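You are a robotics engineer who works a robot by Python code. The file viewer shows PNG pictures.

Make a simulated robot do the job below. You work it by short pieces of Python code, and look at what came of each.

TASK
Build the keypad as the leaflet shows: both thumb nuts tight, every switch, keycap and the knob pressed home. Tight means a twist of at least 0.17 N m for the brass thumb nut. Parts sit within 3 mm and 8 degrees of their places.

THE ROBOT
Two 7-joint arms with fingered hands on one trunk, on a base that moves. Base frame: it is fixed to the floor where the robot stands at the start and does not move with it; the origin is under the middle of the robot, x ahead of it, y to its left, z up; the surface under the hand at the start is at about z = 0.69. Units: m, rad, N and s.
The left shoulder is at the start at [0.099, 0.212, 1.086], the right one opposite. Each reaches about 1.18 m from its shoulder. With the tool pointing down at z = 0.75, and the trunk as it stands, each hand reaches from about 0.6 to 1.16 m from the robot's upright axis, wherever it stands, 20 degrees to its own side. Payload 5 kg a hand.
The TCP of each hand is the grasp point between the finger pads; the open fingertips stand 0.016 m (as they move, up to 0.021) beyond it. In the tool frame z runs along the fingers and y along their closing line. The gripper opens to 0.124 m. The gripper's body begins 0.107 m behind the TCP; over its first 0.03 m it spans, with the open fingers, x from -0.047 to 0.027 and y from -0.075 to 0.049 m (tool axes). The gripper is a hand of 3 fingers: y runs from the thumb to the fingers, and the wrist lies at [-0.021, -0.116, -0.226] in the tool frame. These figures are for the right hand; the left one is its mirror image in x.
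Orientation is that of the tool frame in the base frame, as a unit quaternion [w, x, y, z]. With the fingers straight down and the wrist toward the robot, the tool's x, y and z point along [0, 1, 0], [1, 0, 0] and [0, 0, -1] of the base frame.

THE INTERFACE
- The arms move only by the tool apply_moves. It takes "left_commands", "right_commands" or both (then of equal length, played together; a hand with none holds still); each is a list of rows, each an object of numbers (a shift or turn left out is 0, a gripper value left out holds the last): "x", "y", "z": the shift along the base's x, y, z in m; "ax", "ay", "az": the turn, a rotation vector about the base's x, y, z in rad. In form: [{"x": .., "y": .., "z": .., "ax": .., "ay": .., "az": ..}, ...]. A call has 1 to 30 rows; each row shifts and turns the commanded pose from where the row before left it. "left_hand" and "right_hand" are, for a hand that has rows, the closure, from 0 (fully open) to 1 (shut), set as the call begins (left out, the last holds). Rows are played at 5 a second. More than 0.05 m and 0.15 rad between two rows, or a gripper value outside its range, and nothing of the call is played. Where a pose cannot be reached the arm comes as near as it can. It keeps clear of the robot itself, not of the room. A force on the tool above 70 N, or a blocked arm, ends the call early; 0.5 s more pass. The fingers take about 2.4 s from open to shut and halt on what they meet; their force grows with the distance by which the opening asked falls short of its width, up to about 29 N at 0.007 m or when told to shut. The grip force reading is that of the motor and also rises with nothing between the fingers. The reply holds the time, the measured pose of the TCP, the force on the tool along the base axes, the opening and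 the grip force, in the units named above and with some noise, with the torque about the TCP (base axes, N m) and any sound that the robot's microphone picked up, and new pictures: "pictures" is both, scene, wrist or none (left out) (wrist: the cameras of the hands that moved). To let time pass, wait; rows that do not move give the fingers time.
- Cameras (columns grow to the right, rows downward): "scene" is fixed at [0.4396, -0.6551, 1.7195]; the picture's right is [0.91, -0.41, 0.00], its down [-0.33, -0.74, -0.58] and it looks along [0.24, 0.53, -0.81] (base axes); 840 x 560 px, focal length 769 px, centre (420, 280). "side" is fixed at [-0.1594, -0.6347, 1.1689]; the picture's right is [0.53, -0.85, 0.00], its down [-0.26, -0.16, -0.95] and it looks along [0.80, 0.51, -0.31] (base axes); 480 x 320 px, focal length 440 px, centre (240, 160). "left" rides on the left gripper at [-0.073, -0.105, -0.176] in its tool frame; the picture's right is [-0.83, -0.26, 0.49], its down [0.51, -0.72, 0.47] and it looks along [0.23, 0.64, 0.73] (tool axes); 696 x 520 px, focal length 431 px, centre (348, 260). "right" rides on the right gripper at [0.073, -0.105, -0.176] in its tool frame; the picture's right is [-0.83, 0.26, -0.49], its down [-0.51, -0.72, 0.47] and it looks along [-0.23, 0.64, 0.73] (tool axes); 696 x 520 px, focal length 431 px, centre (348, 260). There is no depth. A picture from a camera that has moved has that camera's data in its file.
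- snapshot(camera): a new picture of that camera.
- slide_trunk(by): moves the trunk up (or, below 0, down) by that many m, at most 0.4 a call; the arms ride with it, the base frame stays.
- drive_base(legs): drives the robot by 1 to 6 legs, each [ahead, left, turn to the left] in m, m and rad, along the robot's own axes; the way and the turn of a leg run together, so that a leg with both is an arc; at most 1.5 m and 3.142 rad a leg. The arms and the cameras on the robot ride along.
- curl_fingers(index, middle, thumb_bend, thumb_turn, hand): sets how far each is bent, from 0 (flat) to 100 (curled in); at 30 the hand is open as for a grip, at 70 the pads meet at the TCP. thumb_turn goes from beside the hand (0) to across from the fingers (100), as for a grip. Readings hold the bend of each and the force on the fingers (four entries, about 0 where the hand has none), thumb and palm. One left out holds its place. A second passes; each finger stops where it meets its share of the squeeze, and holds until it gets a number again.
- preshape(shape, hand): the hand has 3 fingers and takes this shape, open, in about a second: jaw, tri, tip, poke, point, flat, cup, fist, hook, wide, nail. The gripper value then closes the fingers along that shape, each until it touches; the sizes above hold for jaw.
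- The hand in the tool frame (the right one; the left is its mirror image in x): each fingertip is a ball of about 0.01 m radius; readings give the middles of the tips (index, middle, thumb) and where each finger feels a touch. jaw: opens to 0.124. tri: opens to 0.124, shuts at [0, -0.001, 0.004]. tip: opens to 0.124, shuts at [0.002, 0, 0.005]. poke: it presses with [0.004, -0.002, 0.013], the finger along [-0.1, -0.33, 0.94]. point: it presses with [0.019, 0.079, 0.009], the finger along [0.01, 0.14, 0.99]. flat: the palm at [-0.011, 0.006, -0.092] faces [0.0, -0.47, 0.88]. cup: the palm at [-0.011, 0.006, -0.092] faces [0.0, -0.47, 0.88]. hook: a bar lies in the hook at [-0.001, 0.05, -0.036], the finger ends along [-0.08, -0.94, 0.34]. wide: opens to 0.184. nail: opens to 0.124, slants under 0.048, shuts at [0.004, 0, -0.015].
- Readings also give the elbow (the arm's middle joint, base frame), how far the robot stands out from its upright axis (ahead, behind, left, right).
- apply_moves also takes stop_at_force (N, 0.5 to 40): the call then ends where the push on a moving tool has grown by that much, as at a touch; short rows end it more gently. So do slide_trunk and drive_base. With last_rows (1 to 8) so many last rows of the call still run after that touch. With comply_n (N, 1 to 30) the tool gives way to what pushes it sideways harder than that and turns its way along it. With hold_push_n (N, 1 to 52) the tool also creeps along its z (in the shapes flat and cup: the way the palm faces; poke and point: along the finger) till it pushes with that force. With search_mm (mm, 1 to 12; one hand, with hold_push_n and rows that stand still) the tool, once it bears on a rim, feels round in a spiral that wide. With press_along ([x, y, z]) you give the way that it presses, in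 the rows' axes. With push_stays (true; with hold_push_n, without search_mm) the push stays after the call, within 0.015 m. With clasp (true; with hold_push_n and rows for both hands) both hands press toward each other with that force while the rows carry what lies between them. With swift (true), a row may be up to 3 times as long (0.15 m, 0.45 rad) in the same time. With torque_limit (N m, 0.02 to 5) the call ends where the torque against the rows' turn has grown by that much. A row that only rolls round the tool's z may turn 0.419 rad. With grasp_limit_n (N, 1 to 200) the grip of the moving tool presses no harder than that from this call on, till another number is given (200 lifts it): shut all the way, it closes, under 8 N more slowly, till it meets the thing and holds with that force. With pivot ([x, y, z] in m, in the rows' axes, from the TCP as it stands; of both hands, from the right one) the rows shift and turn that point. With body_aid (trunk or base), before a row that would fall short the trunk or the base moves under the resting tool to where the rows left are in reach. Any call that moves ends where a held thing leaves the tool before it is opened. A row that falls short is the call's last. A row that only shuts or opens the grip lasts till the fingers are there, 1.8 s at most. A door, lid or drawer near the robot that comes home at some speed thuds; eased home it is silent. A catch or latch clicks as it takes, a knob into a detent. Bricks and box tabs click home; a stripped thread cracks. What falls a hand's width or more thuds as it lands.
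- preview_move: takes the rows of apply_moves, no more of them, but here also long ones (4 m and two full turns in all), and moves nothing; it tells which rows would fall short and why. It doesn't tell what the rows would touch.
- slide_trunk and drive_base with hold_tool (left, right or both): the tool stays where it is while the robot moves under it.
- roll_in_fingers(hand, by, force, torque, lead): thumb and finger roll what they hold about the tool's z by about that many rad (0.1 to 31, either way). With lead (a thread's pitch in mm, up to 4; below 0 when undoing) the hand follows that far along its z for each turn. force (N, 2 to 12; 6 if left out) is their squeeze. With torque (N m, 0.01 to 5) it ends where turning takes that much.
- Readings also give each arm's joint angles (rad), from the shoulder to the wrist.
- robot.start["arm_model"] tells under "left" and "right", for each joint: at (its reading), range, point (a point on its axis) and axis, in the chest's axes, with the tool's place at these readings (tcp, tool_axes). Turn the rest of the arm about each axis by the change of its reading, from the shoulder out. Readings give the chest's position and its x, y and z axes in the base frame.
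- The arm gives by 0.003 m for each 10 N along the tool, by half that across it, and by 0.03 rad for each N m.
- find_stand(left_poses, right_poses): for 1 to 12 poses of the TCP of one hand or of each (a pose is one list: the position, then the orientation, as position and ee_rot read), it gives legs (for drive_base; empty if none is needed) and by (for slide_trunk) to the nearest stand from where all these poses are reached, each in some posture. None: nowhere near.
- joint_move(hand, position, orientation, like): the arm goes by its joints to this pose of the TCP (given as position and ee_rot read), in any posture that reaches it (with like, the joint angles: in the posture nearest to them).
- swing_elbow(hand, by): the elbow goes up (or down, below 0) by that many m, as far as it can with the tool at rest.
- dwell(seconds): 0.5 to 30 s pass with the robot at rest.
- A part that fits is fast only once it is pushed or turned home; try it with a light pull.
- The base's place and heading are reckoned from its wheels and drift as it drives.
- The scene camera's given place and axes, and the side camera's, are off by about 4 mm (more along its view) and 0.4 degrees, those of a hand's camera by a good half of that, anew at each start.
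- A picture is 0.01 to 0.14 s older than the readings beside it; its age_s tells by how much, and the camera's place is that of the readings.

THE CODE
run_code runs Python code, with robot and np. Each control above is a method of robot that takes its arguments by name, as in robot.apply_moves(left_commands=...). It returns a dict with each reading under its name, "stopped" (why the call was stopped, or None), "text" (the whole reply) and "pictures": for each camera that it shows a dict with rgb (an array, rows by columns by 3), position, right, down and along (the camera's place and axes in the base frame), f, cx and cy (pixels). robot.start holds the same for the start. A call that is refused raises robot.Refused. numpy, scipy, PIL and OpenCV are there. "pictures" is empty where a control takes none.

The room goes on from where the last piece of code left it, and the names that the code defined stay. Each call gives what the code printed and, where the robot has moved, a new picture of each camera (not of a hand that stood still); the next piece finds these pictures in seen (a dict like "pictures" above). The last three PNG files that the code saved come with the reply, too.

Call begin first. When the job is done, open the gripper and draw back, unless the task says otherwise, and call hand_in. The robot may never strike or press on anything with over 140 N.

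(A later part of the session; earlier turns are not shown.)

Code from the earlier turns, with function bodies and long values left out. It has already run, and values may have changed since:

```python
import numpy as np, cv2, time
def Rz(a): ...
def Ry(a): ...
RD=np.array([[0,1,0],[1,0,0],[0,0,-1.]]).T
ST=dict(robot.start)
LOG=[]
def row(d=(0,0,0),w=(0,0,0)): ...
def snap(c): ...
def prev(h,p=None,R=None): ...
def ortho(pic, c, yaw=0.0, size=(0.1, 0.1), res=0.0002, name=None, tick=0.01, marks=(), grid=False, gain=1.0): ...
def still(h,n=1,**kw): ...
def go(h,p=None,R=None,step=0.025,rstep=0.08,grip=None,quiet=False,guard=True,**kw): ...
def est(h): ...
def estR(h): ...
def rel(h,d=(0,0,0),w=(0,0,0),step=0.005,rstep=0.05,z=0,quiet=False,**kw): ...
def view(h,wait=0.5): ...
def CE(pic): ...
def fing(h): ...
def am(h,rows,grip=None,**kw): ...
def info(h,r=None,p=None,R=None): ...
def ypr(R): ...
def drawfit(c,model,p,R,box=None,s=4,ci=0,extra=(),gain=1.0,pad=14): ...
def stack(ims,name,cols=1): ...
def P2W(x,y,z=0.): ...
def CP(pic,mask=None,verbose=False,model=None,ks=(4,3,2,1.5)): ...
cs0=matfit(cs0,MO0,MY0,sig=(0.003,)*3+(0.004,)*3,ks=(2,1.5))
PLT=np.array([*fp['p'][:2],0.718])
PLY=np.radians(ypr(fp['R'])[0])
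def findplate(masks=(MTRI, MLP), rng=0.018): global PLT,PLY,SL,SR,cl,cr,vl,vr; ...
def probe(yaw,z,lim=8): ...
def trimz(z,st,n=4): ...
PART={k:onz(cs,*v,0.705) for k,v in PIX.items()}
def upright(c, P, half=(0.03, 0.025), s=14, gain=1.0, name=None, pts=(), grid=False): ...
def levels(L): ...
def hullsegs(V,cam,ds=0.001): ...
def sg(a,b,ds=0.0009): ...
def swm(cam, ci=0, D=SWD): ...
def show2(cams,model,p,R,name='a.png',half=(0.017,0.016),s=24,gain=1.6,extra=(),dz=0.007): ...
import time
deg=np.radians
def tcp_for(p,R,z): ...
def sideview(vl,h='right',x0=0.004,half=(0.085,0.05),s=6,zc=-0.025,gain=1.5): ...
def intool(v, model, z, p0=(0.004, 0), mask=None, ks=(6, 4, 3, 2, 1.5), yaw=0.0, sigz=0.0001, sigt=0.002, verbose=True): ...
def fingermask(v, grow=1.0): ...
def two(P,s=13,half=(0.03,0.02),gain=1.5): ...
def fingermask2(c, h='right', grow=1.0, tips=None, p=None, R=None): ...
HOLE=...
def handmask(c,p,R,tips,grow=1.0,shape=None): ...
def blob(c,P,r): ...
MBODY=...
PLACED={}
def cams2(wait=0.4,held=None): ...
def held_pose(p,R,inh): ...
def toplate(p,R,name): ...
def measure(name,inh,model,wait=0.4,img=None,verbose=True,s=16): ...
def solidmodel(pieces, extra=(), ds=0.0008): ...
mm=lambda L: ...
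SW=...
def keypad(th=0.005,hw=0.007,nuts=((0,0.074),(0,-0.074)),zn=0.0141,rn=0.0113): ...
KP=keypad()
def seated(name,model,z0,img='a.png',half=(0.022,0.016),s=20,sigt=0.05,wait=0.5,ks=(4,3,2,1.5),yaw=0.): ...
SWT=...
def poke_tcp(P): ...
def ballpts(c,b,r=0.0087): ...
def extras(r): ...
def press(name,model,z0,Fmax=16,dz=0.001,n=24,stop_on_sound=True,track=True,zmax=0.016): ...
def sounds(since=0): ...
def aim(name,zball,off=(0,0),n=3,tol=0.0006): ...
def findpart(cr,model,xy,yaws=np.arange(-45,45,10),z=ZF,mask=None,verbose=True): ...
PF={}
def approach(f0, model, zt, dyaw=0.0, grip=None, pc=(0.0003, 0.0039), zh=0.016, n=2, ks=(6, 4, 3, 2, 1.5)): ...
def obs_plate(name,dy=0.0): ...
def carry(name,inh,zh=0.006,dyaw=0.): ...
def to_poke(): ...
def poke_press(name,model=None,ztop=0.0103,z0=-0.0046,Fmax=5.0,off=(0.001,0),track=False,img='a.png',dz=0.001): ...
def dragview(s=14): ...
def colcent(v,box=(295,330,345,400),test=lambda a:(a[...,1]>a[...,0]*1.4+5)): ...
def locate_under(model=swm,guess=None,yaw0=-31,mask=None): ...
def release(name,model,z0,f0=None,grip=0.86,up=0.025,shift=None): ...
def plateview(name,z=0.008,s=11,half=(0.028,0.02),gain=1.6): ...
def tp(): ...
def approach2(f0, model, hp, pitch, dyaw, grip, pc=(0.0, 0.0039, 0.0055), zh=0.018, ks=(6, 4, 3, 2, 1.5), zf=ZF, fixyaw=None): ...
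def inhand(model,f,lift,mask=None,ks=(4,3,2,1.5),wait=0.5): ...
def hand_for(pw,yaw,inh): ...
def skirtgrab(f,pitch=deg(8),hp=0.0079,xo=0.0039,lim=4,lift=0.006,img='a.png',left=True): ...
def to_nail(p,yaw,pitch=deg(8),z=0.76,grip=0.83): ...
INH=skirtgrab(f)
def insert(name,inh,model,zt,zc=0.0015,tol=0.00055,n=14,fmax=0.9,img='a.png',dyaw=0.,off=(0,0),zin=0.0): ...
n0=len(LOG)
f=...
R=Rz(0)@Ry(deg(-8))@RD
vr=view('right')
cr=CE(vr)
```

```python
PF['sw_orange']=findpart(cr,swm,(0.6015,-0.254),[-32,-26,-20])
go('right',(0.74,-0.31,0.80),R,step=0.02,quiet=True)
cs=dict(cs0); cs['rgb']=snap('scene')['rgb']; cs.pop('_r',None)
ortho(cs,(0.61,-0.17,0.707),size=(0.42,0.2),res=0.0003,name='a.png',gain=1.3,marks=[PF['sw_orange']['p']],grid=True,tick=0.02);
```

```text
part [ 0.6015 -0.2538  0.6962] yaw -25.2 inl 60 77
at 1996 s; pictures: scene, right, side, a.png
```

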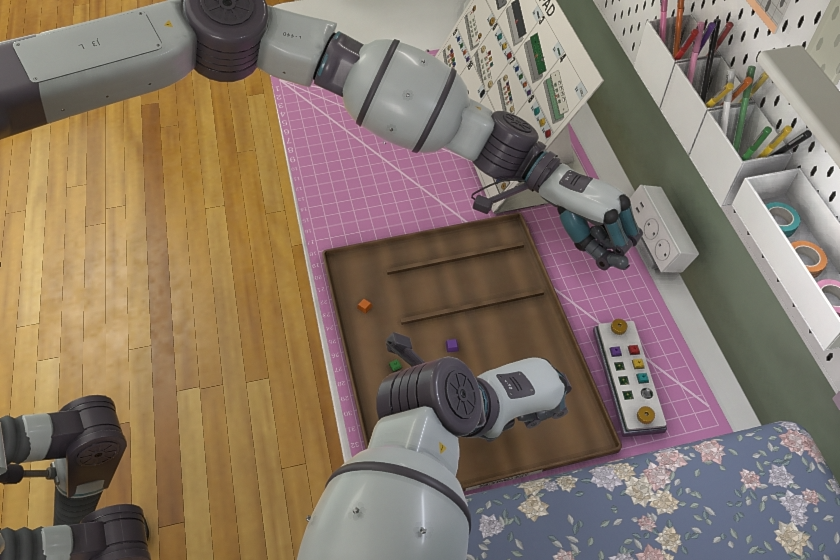

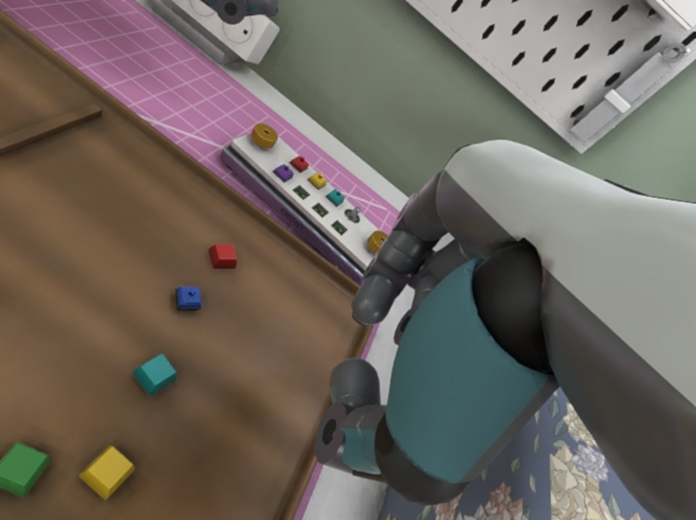

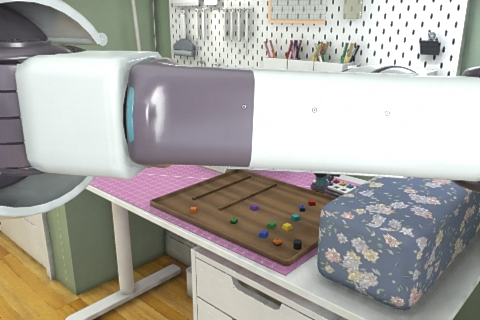

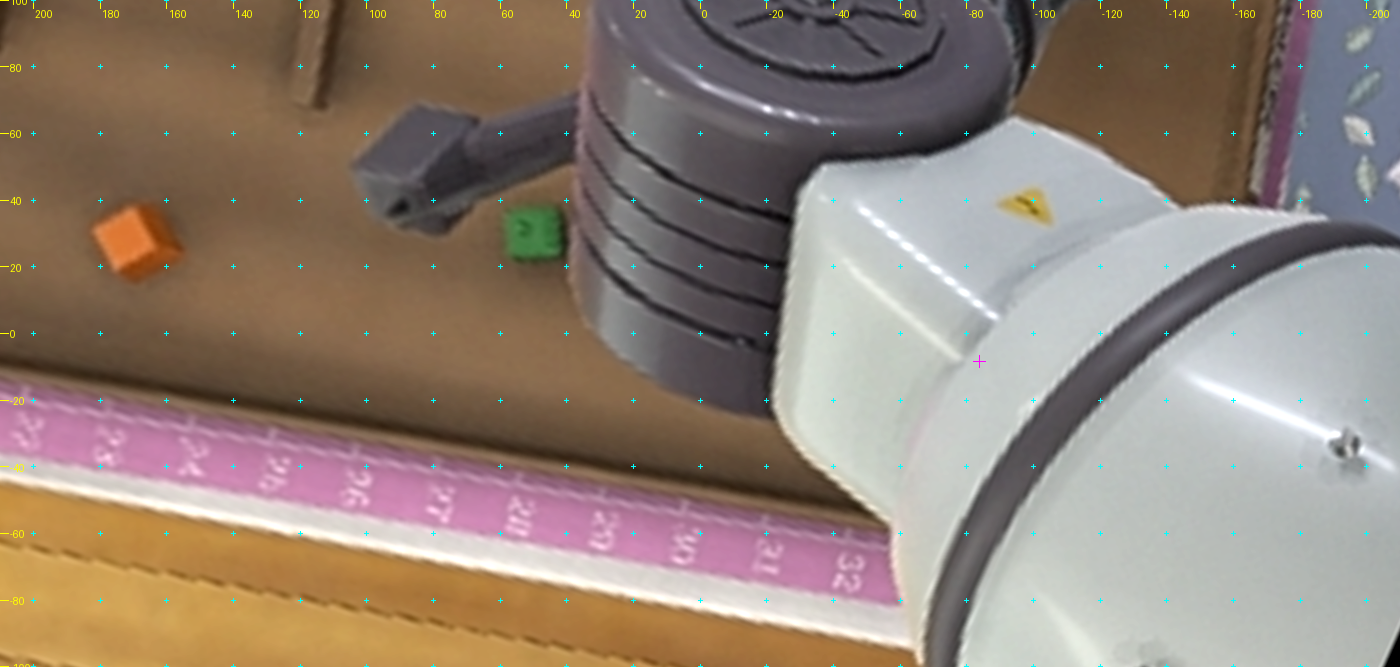

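```python
SWP=[('k',mm([(5,15.6),(5.8,15.6)]),True),('c',mm([(5.8,14),(8.8,14),(11,11)]),True),('c',mm([(11,3.4),(15,3.4)]),False)]
STAND={n:[(SWP,-0.0046)] for n in PLACED}     # name -> list of (pieces, z of origin)
KPC={}
def KP2(cam,ci=0):
    key=(tuple(np.round(cam/0.006).astype(int)),tuple((n,len(v)) for n,v in STAND.items()))
    if key in KPC: return KPC[key]
    M=np.vstack(KP(cam)); keep=np.ones(len(M),bool)
    for n in STAND:
        if n!='knob': keep&=np.maximum(np.abs(M[:,0]-HOLE[n][0]),np.abs(M[:,1]-HOLE[n][1]))>0.0075
    out=[M[keep]]; own=[np.full(keep.sum(),-1)]; names=list(STAND)
    for k,n in enumerate(names):
        pcs=[(c,[(h+z,w) for h,w in L],u) for P,z in STAND[n] for c,L,u in P]; o=np.array([*HOLE[n],0])
        if n=='knob': continue
        m=solidmodel(pcs,ds=0.0016)(cam-o)[0].copy(); m[:,:3]+=o; out.append(m); own.append(np.full(len(m),k))
    M=np.vstack(out); own=np.concatenate(own); u=cam-M[:,:3]; u/=np.linalg.norm(u,axis=1)[:,None]; keep=np.ones(len(M),bool)
    Q=M[:,None,:3]+u[:,None]*np.arange(0.0005,0.05,0.0005)[None,:,None]
    for k,n in enumerate(names):
        q=Q-np.array([*HOLE[n],0]); r=np.maximum(np.abs(q[...,0]),np.abs(q[...,1]))
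        for P,z in STAND[n]:
            for c,L,_ in P:
                hs,ws=np.array(L).T; hs=hs+z
                keep&=~(((q[...,2]>hs[0]-0.0003)&(q[...,2]<hs[-1]+0.0006)&(r<np.interp(q[...,2],hs,ws)/2+0.0006)).any(1)&(own!=k))
    for x,y in ((0,0.074),(0,-0.074)):
        keep&=~(((np.hypot(Q[...,0]-x,Q[...,1]-y)<0.012)&(Q[...,2]<0.0145)).any(1)&(own>=0))
    KPC[key]=[M[keep]]; return KPC[key]
CP.__defaults__=(None,False,KP2,(4,3,2,1.5))
def placed(name,pieces=None,z=-0.0046):
    STAND.setdefault(name,[]).append((pieces or SWP,z))
PLACED={}
vl=view('left',0); t=time.time(); c=CP(vl,verbose=True); print(time.time()-t)
drawfit(c,KP2,PLT,Rz(PLY),s=5,gain=1.3).save('b.png')
def skirtgrab(f,pitch=deg(8),hp=0.0079,xo=0.0039,lim=4,lift=0.006,img='a.png',left=True,g=0.85):
    f=approach2(f,swm,hp,pitch,deg(-5),g,pc=(-0.0005,xo,0.0055))
    if max(ST['right_finger forces'])>1 or ST['right_wrist_force'][2]>2: print('touching'); fing('right'); return None
    P=f['p']+[0,0,0.008]
    still('right',3,grip=0.89); i1,vr,vl=two(P,s=14,half=(0.028,0.018)); p0=est('right')
    r=still('right',8,grip=1.0,grasp_limit_n=lim); info('right',r); fing('right')
    if min(ST['right_finger forces'][0],ST['right_finger forces'][4])>2: rel('right',(0,0,lift),step=0.002,quiet=True); fing('right')
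    i2,vr,vl=two(P+[0,0,lift],s=14,half=(0.028,0.018))
    stack(i1+i2 if left else [i1[0],i2[0]],img,2)
    return inhand(swm,f,est('right')[2]-p0[2],wait=0)
f=PF['sw_orange']; to_nail(f['p'],deg(-30),deg(4),z=0.765); info('right')
INH=skirtgrab(f,pitch=deg(4),hp=0.0078,xo=0.0055,left=False)
```

```text
fit p [ 0.9514 -0.2775  0.7177] ypr [-18.08   0.01  -0.06] dx [-0.2  0.5 -0.3 -0.9  0.5  5.1] inl 481/516 med 0.11 sd [0.15 0.36 0.2  1.3  1.36 1.62]
0.22599506378173828
R t=1998.4 p=[ 0.6018 -0.2579  0.7636] est=[ 0.6024 -0.2582  0.7639] F=[0.8, 1.1, 0.2] T=[0.01, -0.04, -0.03] gap=0.0220 gf=0.0 elz=1.05
  part [ 0.6039 -0.2548  0.6962] yaw -26.1 inl 49 64
  part [ 0.6031 -0.2548  0.6962] yaw -24.6 inl 39 53
R t=2003.8 p=[ 0.6021 -0.2596  0.6991] est=[ 0.6013 -0.2599  0.6987] F=[0.5, -0.7, -0.5] T=[0.06, 0.02, -0.02] gap=0.0177 gf=0.1 elz=1.02
R t=2007.5 p=[ 0.6022 -0.2595  0.6994] est=[ 0.6013 -0.2599  0.6987] F=[0.7, -0.8, 3.0] T=[0.01, -0.04, -0.02] gap=0.0062 gf=4.0 elz=1.02 |left_mean force: [0.08, 0.06, -0.03] |right_mean force: [0.13, -0.24, 1.73] |right_touch: [[0.0008, 0.0079, -0.006], None, [0.0043, -0.0084, -0.006]]
  tips [[0.0062, 0.0131, -0.0148], [-0.0134, -0.0046, -0.0655], [0.0032, -0.0151, -0.0159]] forces [4.9, 0.0, 0.0, 0.1, 3.7, 0.0] gap 0.0062 gf 4.0
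  tips [[0.0062, 0.0131, -0.0148], [-0.0134, -0.0046, -0.0655], [0.0032, -0.0151, -0.0159]] forces [3.8, 0.0, 0.0, 0.1, 3.6, 0.0] gap 0.0055 gf 3.9
  in hand [-0.9  5.2 -2.4] yaw 8.2 tilt [ 0.3 -0.3] inl 39 49
at 2009 s; pictures: scene, right, side, b.png, a.png
```

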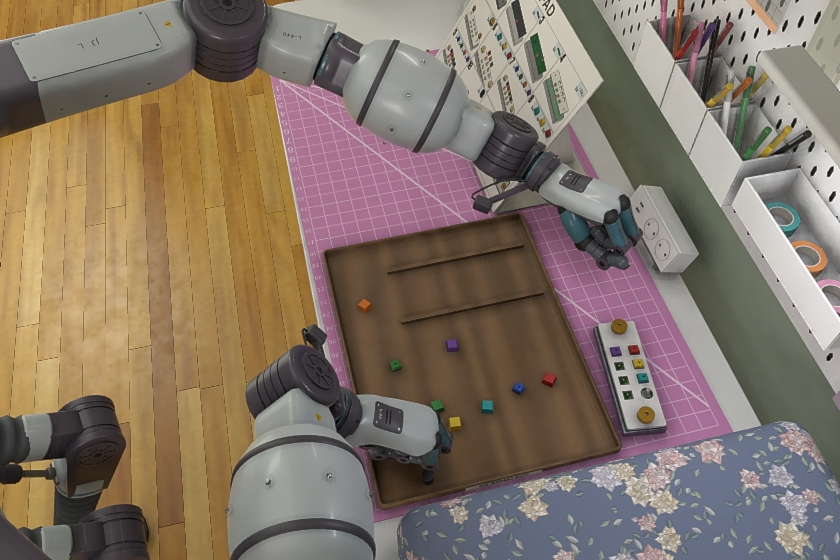

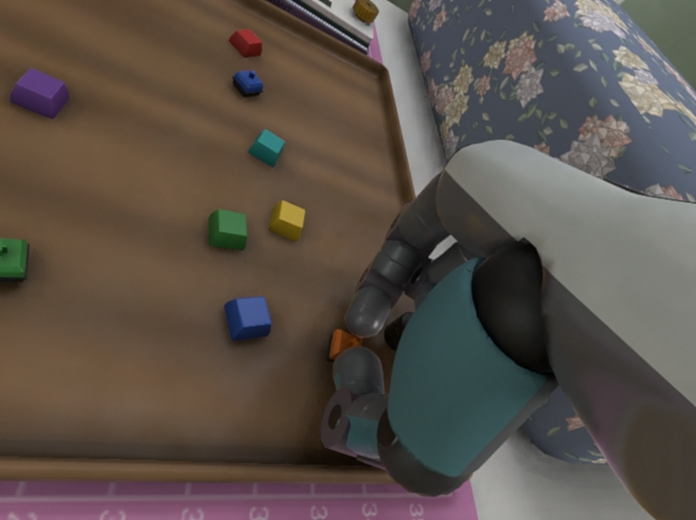

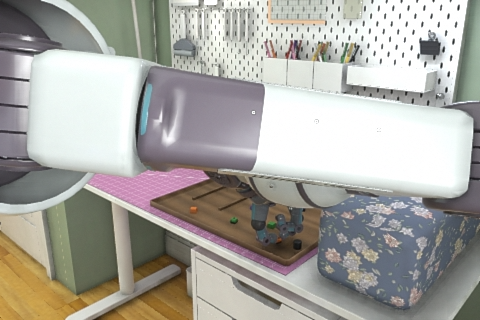

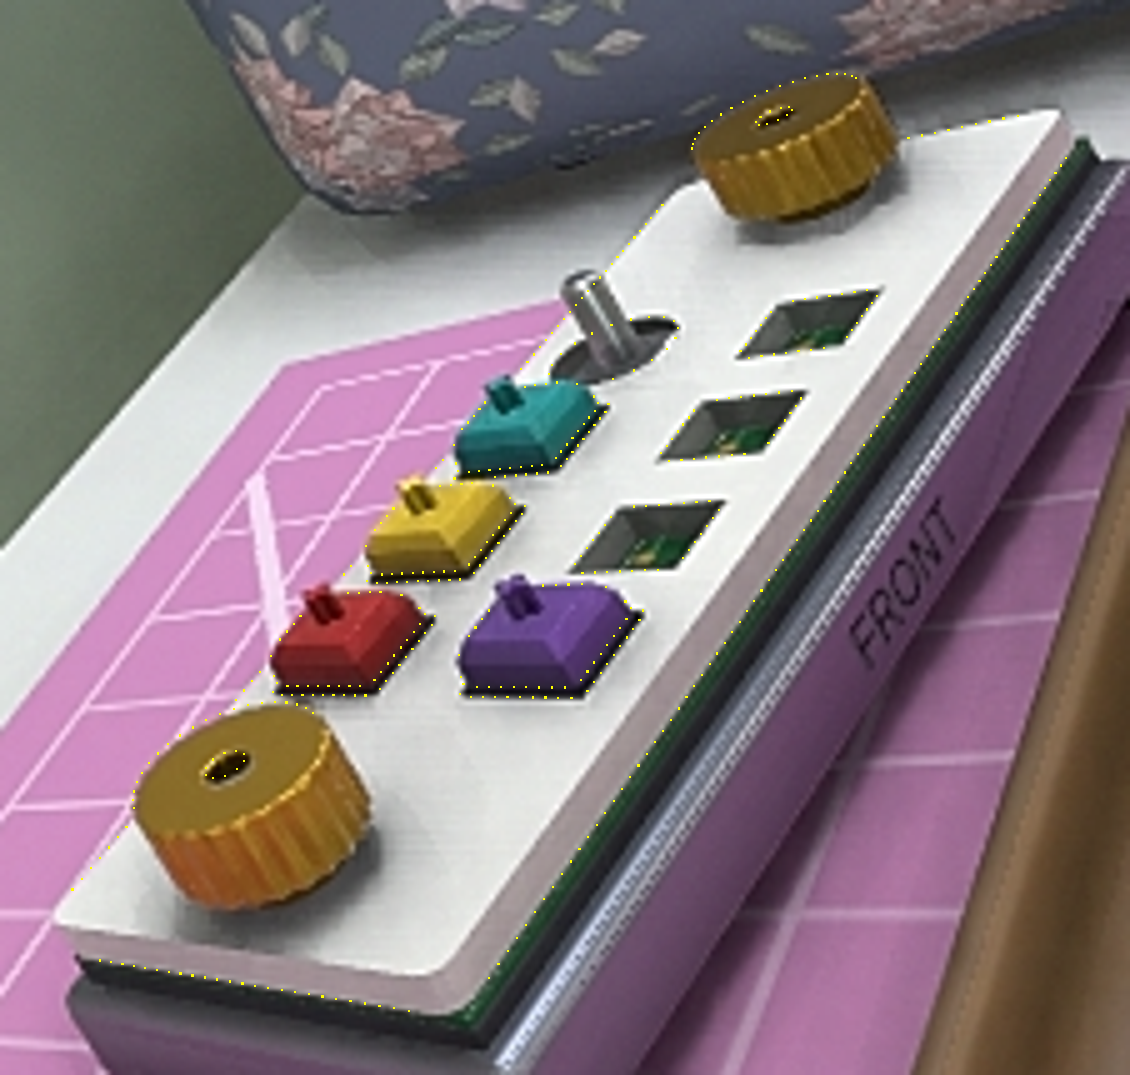

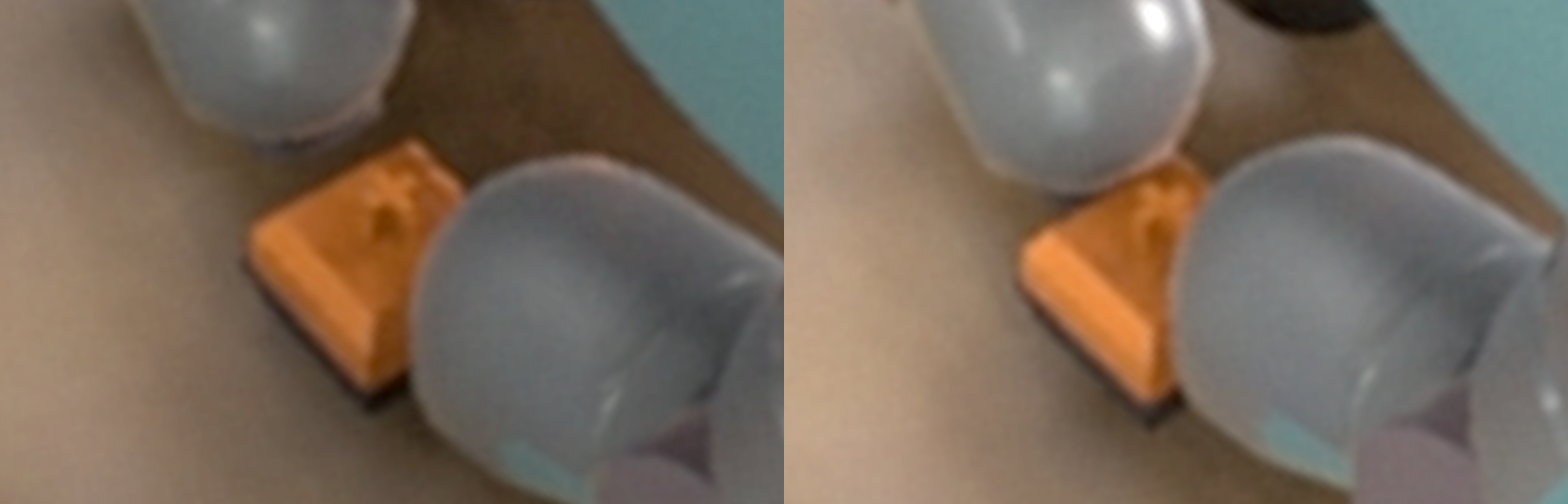

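```python
def finish_switch(name,inh,zt=-0.0015):
    n0=len(LOG); g0=ST['right_finger_gap']
    rel('right',(0,0,0.03),step=0.005,quiet=True)
    carry(name,inh,zh=0.008)
    if abs(ST['right_finger_gap']-g0)>0.003: print('lost on the way'); return None
    f=insert(name,inh,SW,zt)
    if f['why'] in ('down','slipped'):
        g=release(name,SWT,-0.0044,f,grip=0.94 if ST['right_finger_gap']<0.002 else 0.9)
        if g is not None and abs(g['p'][2]-PLT[2]+0.0046)<0.0006 and g['inl']>0.8*g['n']:
            placed(name); poke_press(name,img='b.png')
    print(sounds(n0)); return f
f=finish_switch('orange',INH)
```

```text
R t=2021.6 p=[ 0.939  -0.2666  0.7286] est=[ 0.94   -0.2671  0.7285] F=[0.3, 0.1, -0.4] T=[0.01, 0.01, 0.02] gap=0.0054 gf=4.4 elz=1.03 eR=[0.002, 0.001, -0.003] |right_touch: [[0.0005, 0.0058, -0.0057], None, [0.0019, -0.0077, -0.0045]]
  seen [ 0.28 -0.55  6.79] [-1.7 -0.5 -0.4] inl 105 145 F [0.1 0.2 0.3]
  seen [-0.52  0.76  5.33] [-0.1 -0.9 -0.2] inl 102 147 F [ 0.1  0.3 -0.1]
  seen [-0.83 -0.22  3.65] [-0.2 -1.5 -1.2] inl 107 146 F [ 0.2  0.2 -0.2]
  seen [ 0.83 -0.38  2.71] [ 0.5 -1.7 -0.9] inl 111 143 F [-0.3  0.3  0. ]
  seen [ 0.93 -0.51  1.6 ] [ 0.3 -1.6 -2. ] inl 95 144 F [-0.1  0.2 -0.5]
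  seen [-0.1   0.6   1.73] [ 0.1 -1.6 -2.7] inl 101 145 F [-0.   0.4 -0.5]
  seen [-0.12  0.6   1.75] [ 0.1 -1.7 -2.7] inl 101 145 F [-0.1 -0.3 -0.1]
  seen [-0.24 -0.33  0.78] [ 0.4 -2.  -2. ] inl 102 147 F [-0.   0.1 -0.2]
   hand [ 0.9  -0.59  0.76] F [ 0.2 -0.1  0.2] 0.0054 3.7 3.6
   hand [ 0.76 -0.41  0.65] F [-0.3  0.  -0.1] 0.0054 3.7 3.7
   hand [-0.21 -0.31  0.59] F [-0.1 -0.3 -0.2] 0.0054 3.7 3.7
   hand [ 0.78 -0.43 -0.38] F [-0.2 -0.1  0.3] 0.0054 3.7 3.6
   hand [ 0.66 -0.91 -0.84] F [-0.2 -0.8  1.3] 0.0049 4.4 4.6
  insert ends: down
  open 0.0125 [-0.51, -0.38, 0.47] [0.2, 0.0, 0.1, 0.1, 0.0, 0.1] []
  orange sits at [ 0.02  0.01 -4.75] [ 0.6 -0.1 -0.4] inl 198 203 plate [300, 402] [-0.2  0.5]
  ball [ 2.73 -0.76 25.  ] [263, 428]
  ball [ 1.54  0.29 20.63] [246, 425]
  ball [ 0.97 -0.16 20.74] [244, 425]
  -1.0 F [-0.3 -0.1  0.2]  []
  -2.1 F [-0.4 -0.   0.5]  []
  -3.1 F [ 0.  -0.2  1. ]  []
  -3.9 F [ 0.5 -0.6  1.8]  []
  -4.7 F [ 0.2 -0.3  3.9]  [('heard', 'snap')]
  orange sits at [ 0.19 -0.07 -4.68] [ 0.9 -0.5  0.1] inl 219 224 plate [272, 460] [-0.2  0.5]
  [('time_s: 2052.2', 'heard: snap')]
[('time_s: 2052.2', 'heard: snap')]
at 2055 s; pictures: scene, right, left, side, a.png, b.png
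```

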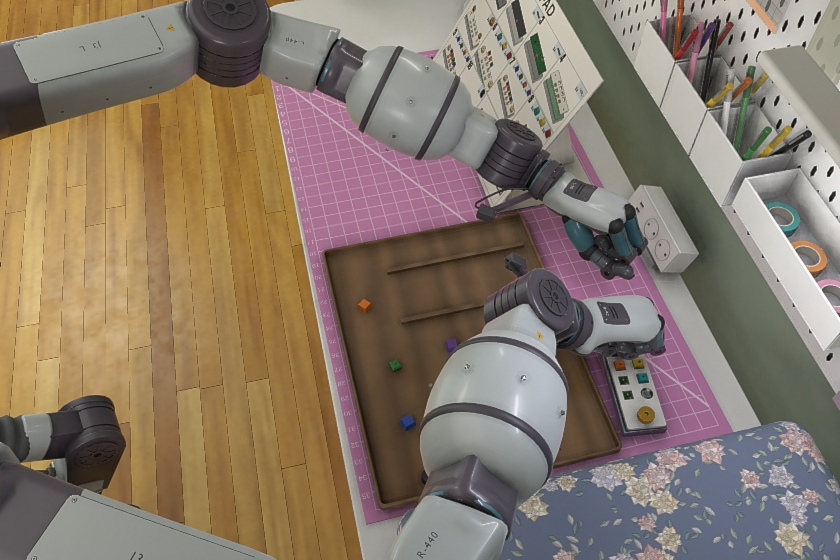

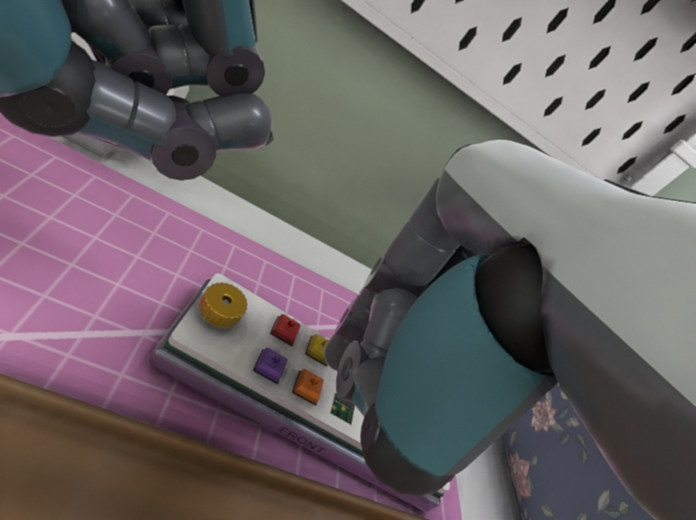

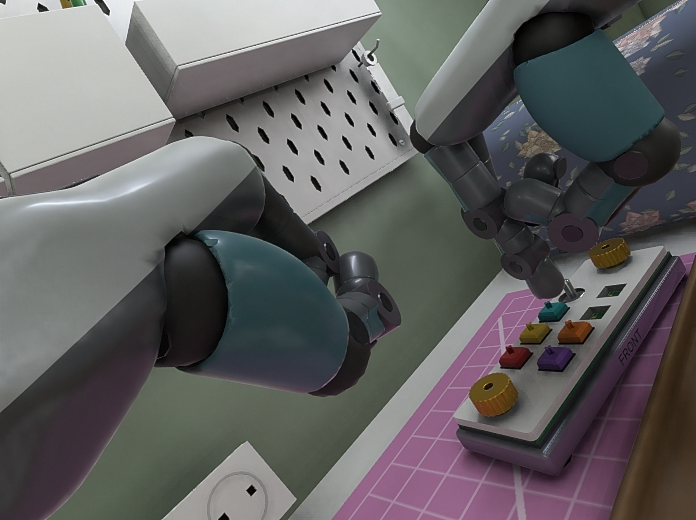

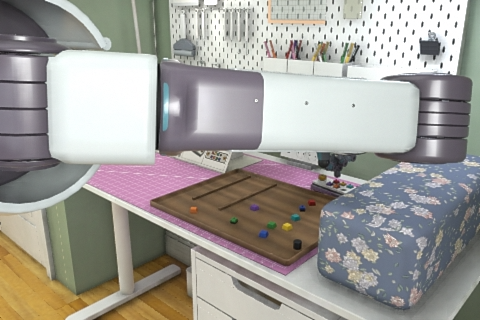

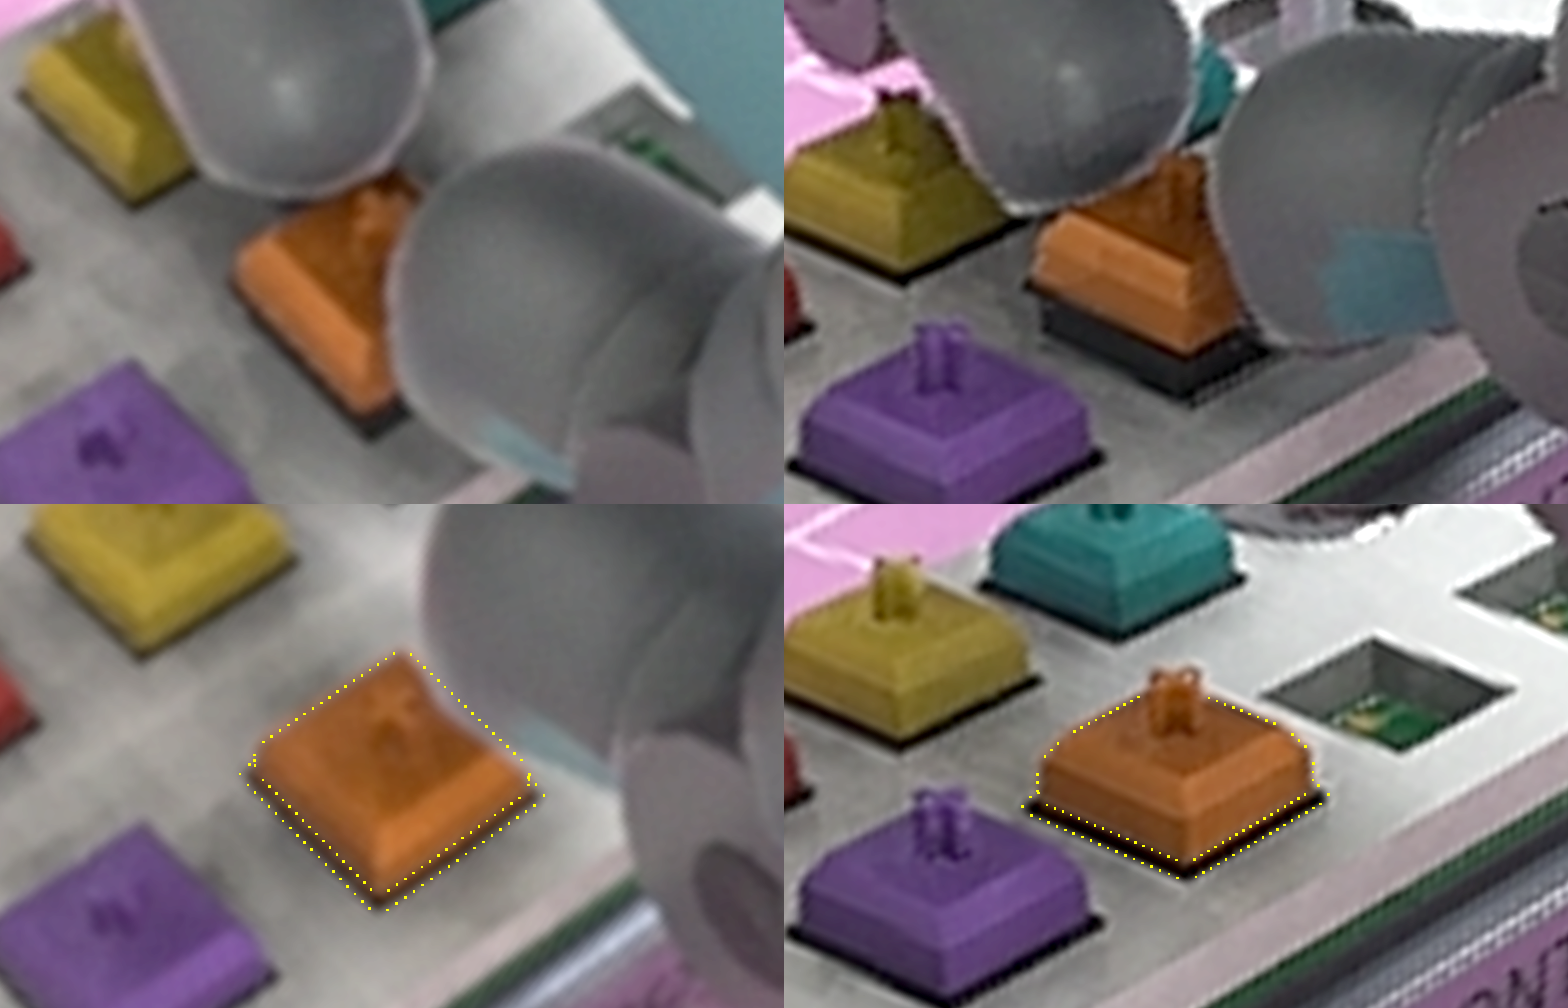

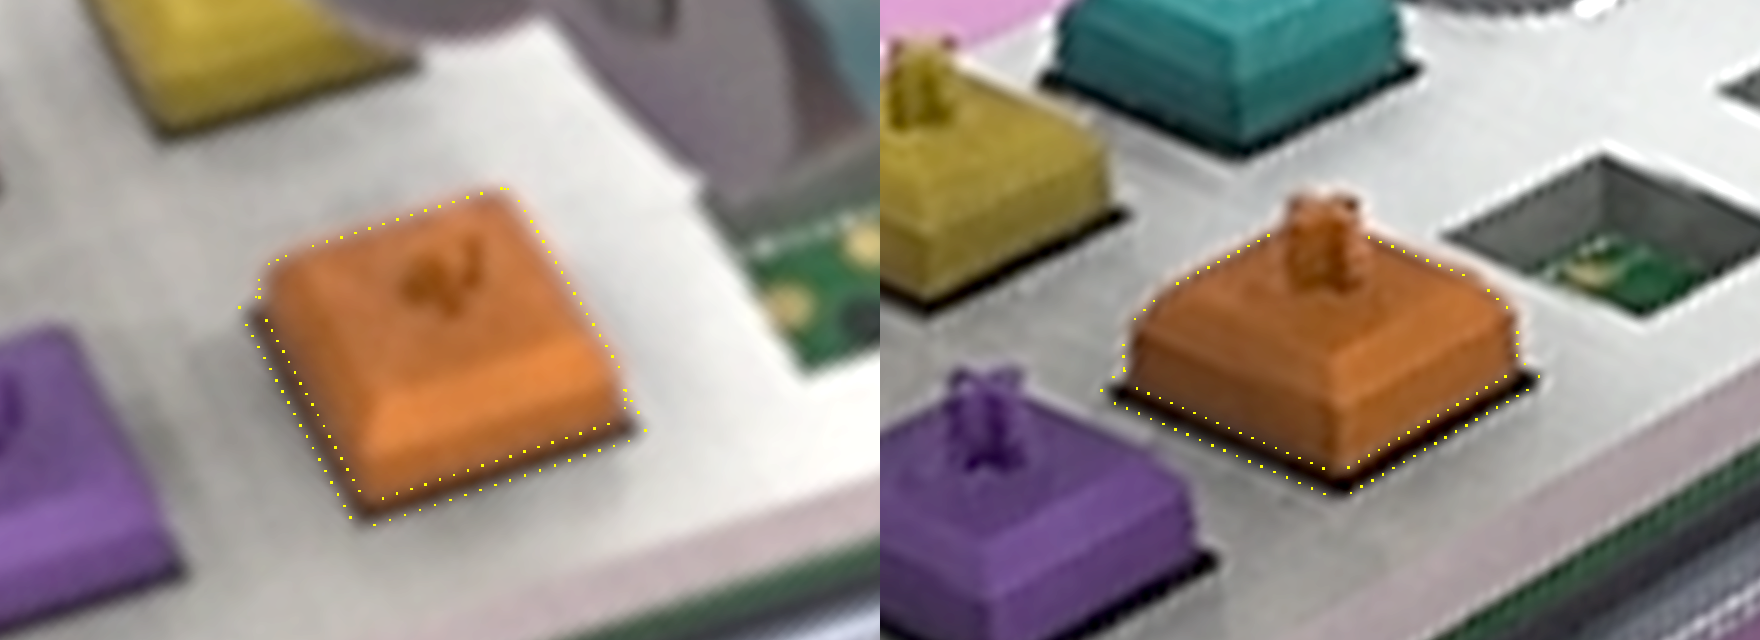

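```python
def fetch(xy,model,yaws,yaw0,pitch,via=(0.82,-0.26),z=0.762,grip=0.85):
    if est('right')[0]>0.88:
        go('right',[*est('right')[:2],max(z,est('right')[2])],estR('right'),step=0.01,quiet=True)
        go('right',[*via,z+0.003],Rz(deg(-15))@Ry(-pitch)@RD,step=0.025,quiet=True)
    to_nail(xy,yaw0,pitch,z=z,grip=grip); info('right')
    vr=view('right'); cr=CE(vr)
    return findpart(cr,model,xy,yaws,mask=handmask(cr,est('right'),estR('right'),vr['tips'])|MBODY)
f=fetch((0.641,-0.117),swm,np.arange(-15,16,6),deg(-5),deg(8))
INH=skirtgrab(f,pitch=deg(7),hp=0.0078,xo=0.0045,left=False) if f['inl']>0.5*f['n'] else None
```

```text
R t=2065.3 p=[ 0.6418 -0.1225  0.7623] est=[ 0.6416 -0.1222  0.7623] F=[-0.1, 0.2, -0.5] T=[-0.01, 0.02, 0.02] gap=0.0188 gf=0.0 elz=1.04
  part [ 0.6418 -0.1179  0.6962] yaw 2.7 inl 79 90
  part [ 0.6421 -0.1173  0.6962] yaw 2.0 inl 48 64
  part [ 0.6418 -0.1175  0.6962] yaw 1.7 inl 45 55
R t=2071.2 p=[ 0.6435 -0.122   0.6984] est=[ 0.6429 -0.122   0.6986] F=[0.5, -1.1, 0.5] T=[0.0, 0.01, -0.02] gap=0.0188 gf=0.1 elz=1.01
R t=2075.0 p=[ 0.6435 -0.122   0.6985] est=[ 0.6429 -0.122   0.6986] F=[0.2, 0.3, 0.9] T=[0.02, -0.03, -0.04] gap=0.0056 gf=4.1 elz=1.01 |left_mean force: [0.03, 0.15, 0.1] |right_mean force: [-0.13, 0.01, 0.67] |right_touch: [[0.0003, 0.0059, -0.0063], None, [0.0, -0.0082, -0.0057]]
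  tips [[0.0054, 0.0133, -0.0137], [-0.0128, -0.0038, -0.0659], [0.0025, -0.0151, -0.0161]] forces [4.4, 0.0, 0.1, 0.1, 4.3, 0.1] gap 0.0056 gf 4.1
  tips [[0.0054, 0.0133, -0.0137], [-0.0128, -0.0038, -0.0659], [0.0025, -0.0151, -0.0161]] forces [4.3, 0.1, 0.1, 0.0, 4.2, 0.0] gap 0.0054 gf 3.9
  in hand [-1.2  4.3 -2.3] yaw 5.2 tilt [ 0.1 -1.4] inl 44 47
at 2076 s; pictures: scene, right, side, a.png
```

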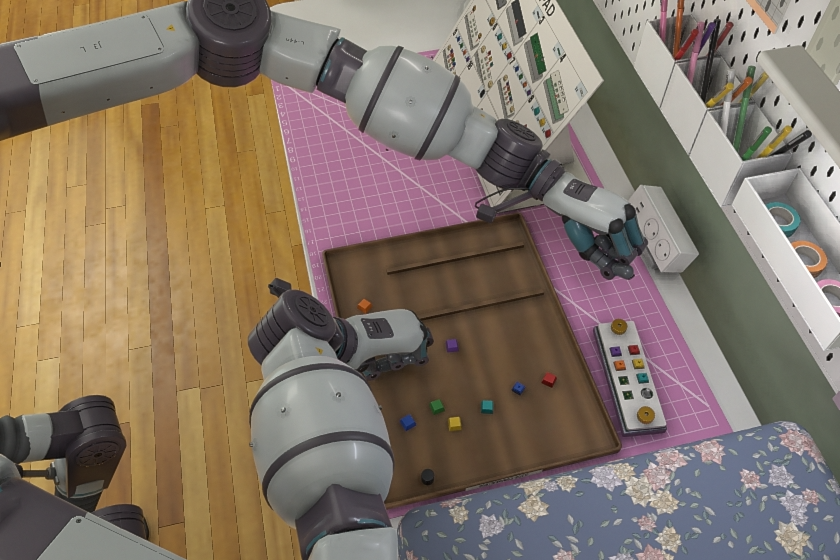

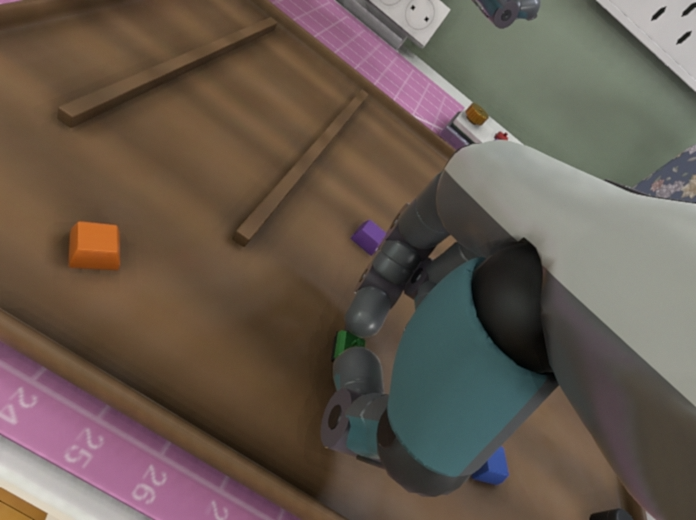

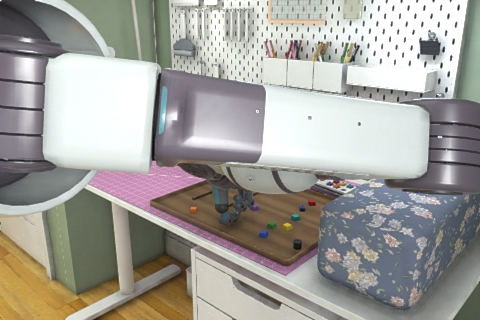

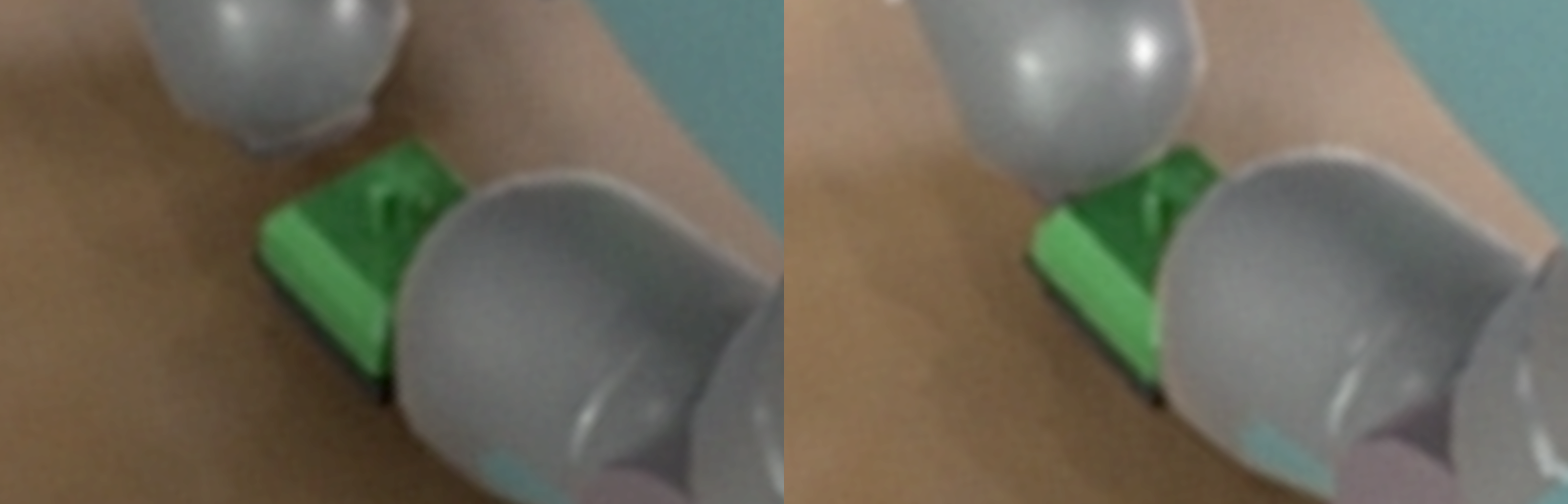

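```python
f=finish_switch('green',INH)
```

```text
R t=2089.3 p=[ 0.9305 -0.2878  0.7273] est=[ 0.9326 -0.2888  0.728 ] F=[0.1, -0.2, 0.2] T=[0.0, 0.02, 0.03] gap=0.0054 gf=4.4 elz=1.03 eR=[0.002, -0.006, -0.001] |right_touch: [[-0.0004, 0.0062, -0.0039], None, [-0.0007, -0.0072, -0.0052]]
  seen [-2.46 -0.    8.11] [-0.1 -1.  -0.4] inl 127 144 F [-0.   0.  -0.2]
  seen [0.17 0.15 6.74] [ 0.1 -1.1 -0.6] inl 128 143 F [-0.4  0.2 -0.1]
  seen [0.16 0.51 4.03] [ 0.2 -1.9 -0.5] inl 124 146 F [-0.3 -0.2  0.1]
  seen [0.07 0.39 3.11] [ 0.3 -1.4 -0.8] inl 119 144 F [ 0.2  0.1 -0.2]
  seen [0.01 0.39 3.19] [ 0.3 -1.  -1.1] inl 121 142 F [-0.1 -0.1 -0. ]
  seen [0.06 0.32 2.02] [-0.3 -0.8 -1.4] inl 114 142 F [-0.3 -0.1  0.1]
   hand [0.06 0.36 0.99] F [ 0.1 -0.2 -0. ] 0.0054 4.3 4.2
   hand [0.18 1.4  0.91] F [0.1 0.2 0.1] 0.0054 4.3 4.3
   hand [0.06 0.34 0.86] F [-0.3  0.1 -0.2] 0.0054 4.3 4.2
   hand [ 0.    0.36 -0.18] F [ 0.2  0.4 -0.1] 0.0054 4.3 4.2
   hand [-0.09  0.46 -0.83] F [-0.6  0.   0.8] 0.0053 5.8 4.8
   hand [-0.24  0.49 -0.93] F [-0.1 -0.2  1.8] 0.0053 6.3 4.6
  insert ends: down
  open 0.0121 [-1.16, 0.35, 1.67] [3.4, 0.0, 0.1, 0.1, 0.1, 0.0] []
  still touching
[]
at 2103 s; pictures: scene, right, left, side, a.png
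```

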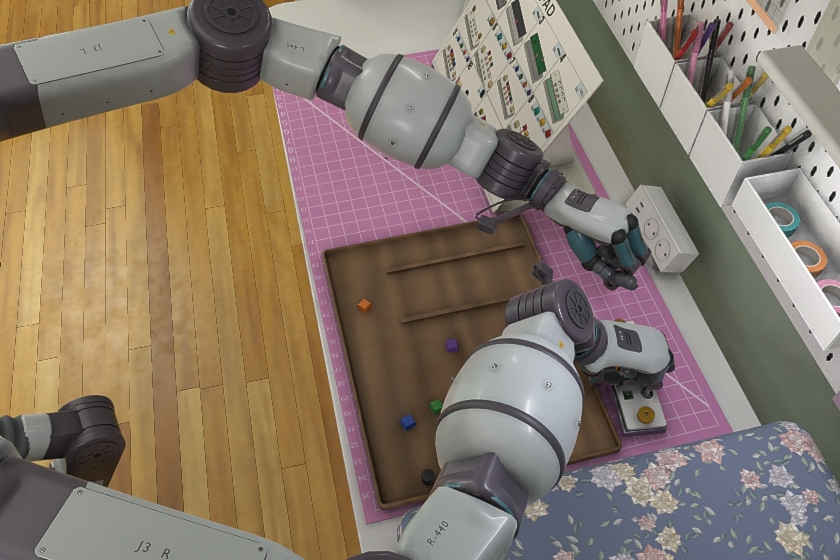

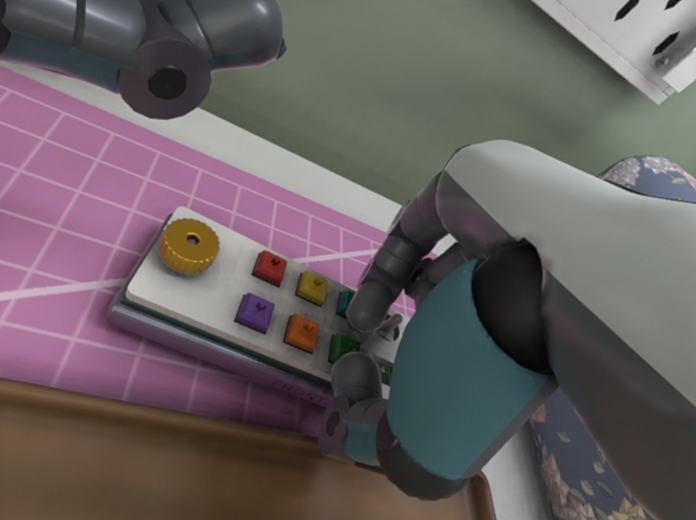

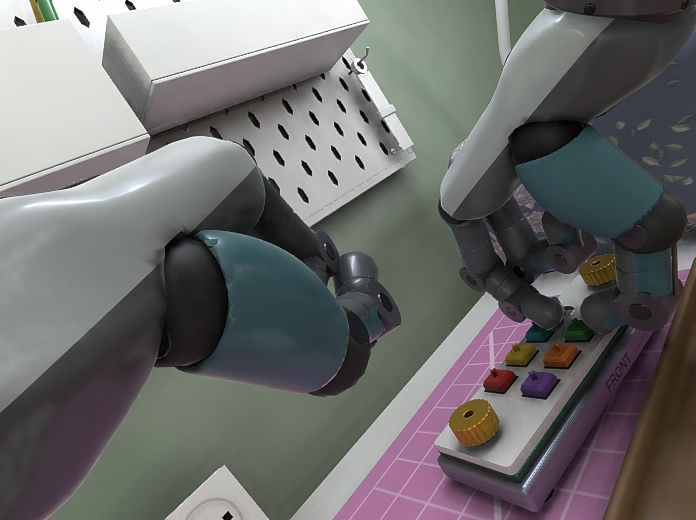

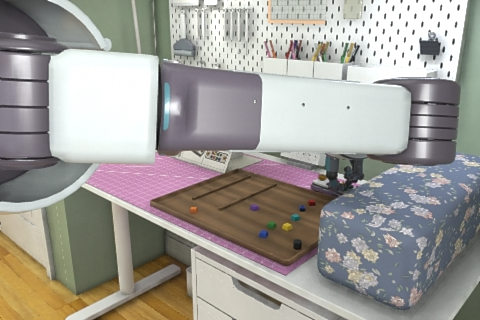

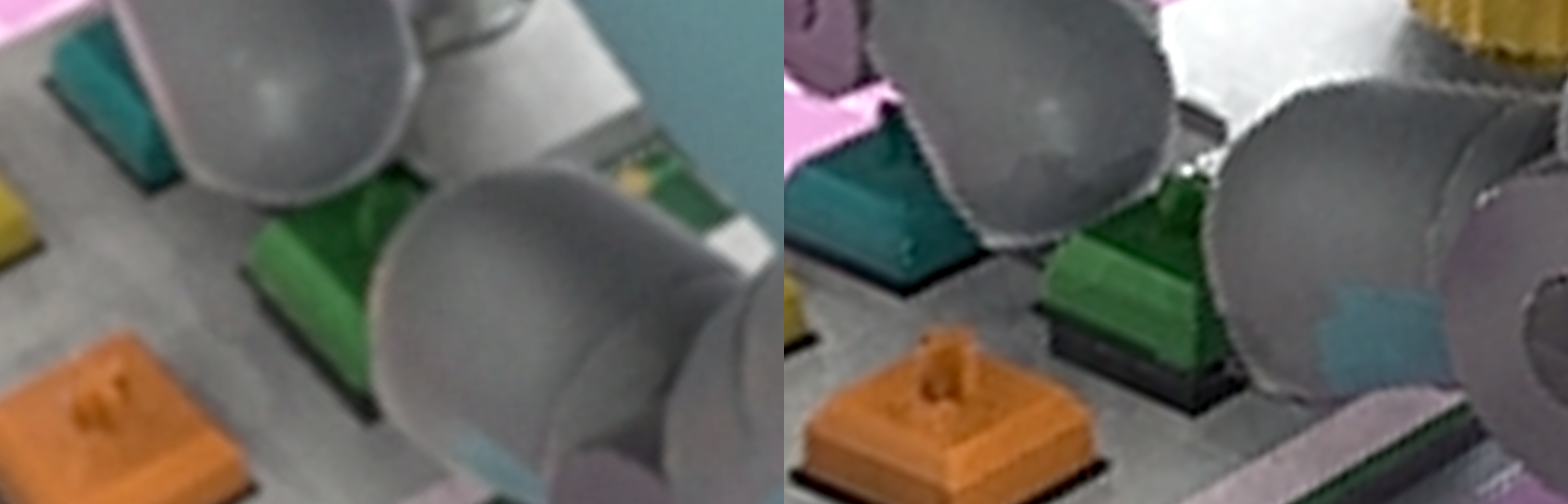

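```python
n0=len(LOG)
rel('right',(0,0,0.004),step=0.001); fing('right'); rel('right',(0,0,0.022),step=0.003,quiet=True)
g=seated('green',SWT,-0.0045)
if abs(g['p'][2]-PLT[2]+0.0046)<0.0006 and g['inl']>0.8*g['n']:
    placed('green'); poke_press('green')
print(sounds(n0))
```

```text
R t=2103.8 p=[ 0.9343 -0.2885  0.72  ] est=[ 0.9339 -0.2888  0.7211] F=[-0.4, 0.3, 0.6] T=[0.0, 0.01, -0.01] gap=0.0127 gf=0.0 elz=1.03
  tips [[0.0057, 0.0171, -0.0139], [-0.0131, -0.005, -0.0638], [0.0024, -0.0183, -0.0154]] forces [0.0, 0.0, 0.1, 0.0, 0.1, 0.0] gap 0.0127 gf 0.0
  green sits at [ 0.03 -0.13 -4.77] [ 0.9 -0.5 -0.3] inl 186 186 plate [404, 445] [-0.3  0.6]
  ball [ 1.96 -2.51 23.7 ] [361, 481]
  ball [-0.08  0.14 21.61] [341, 485]
  ball [ 1.08  0.01 20.52] [345, 482]
  -1.1 F [ 0.1  0.4 -0.6]  []
  -2.0 F [ 0.2  0.6 -0.2]  []
  -2.8 F [0.3 0.1 0.2]  []
  -3.7 F [0.4 0.7 0.7]  []
  -4.3 F [0.2 0.6 2.5]  [('heard', 'snap')]
  green sits at [ 0.08  0.13 -4.53] [ 1.5 -0.5  0.6] inl 204 222 plate [400, 492] [-0.3  0.6]
  [('time_s: 2120.6', 'heard: snap')]
[('time_s: 2120.6', 'heard: snap')]
at 2124 s; pictures: scene, right, side, a.png
```

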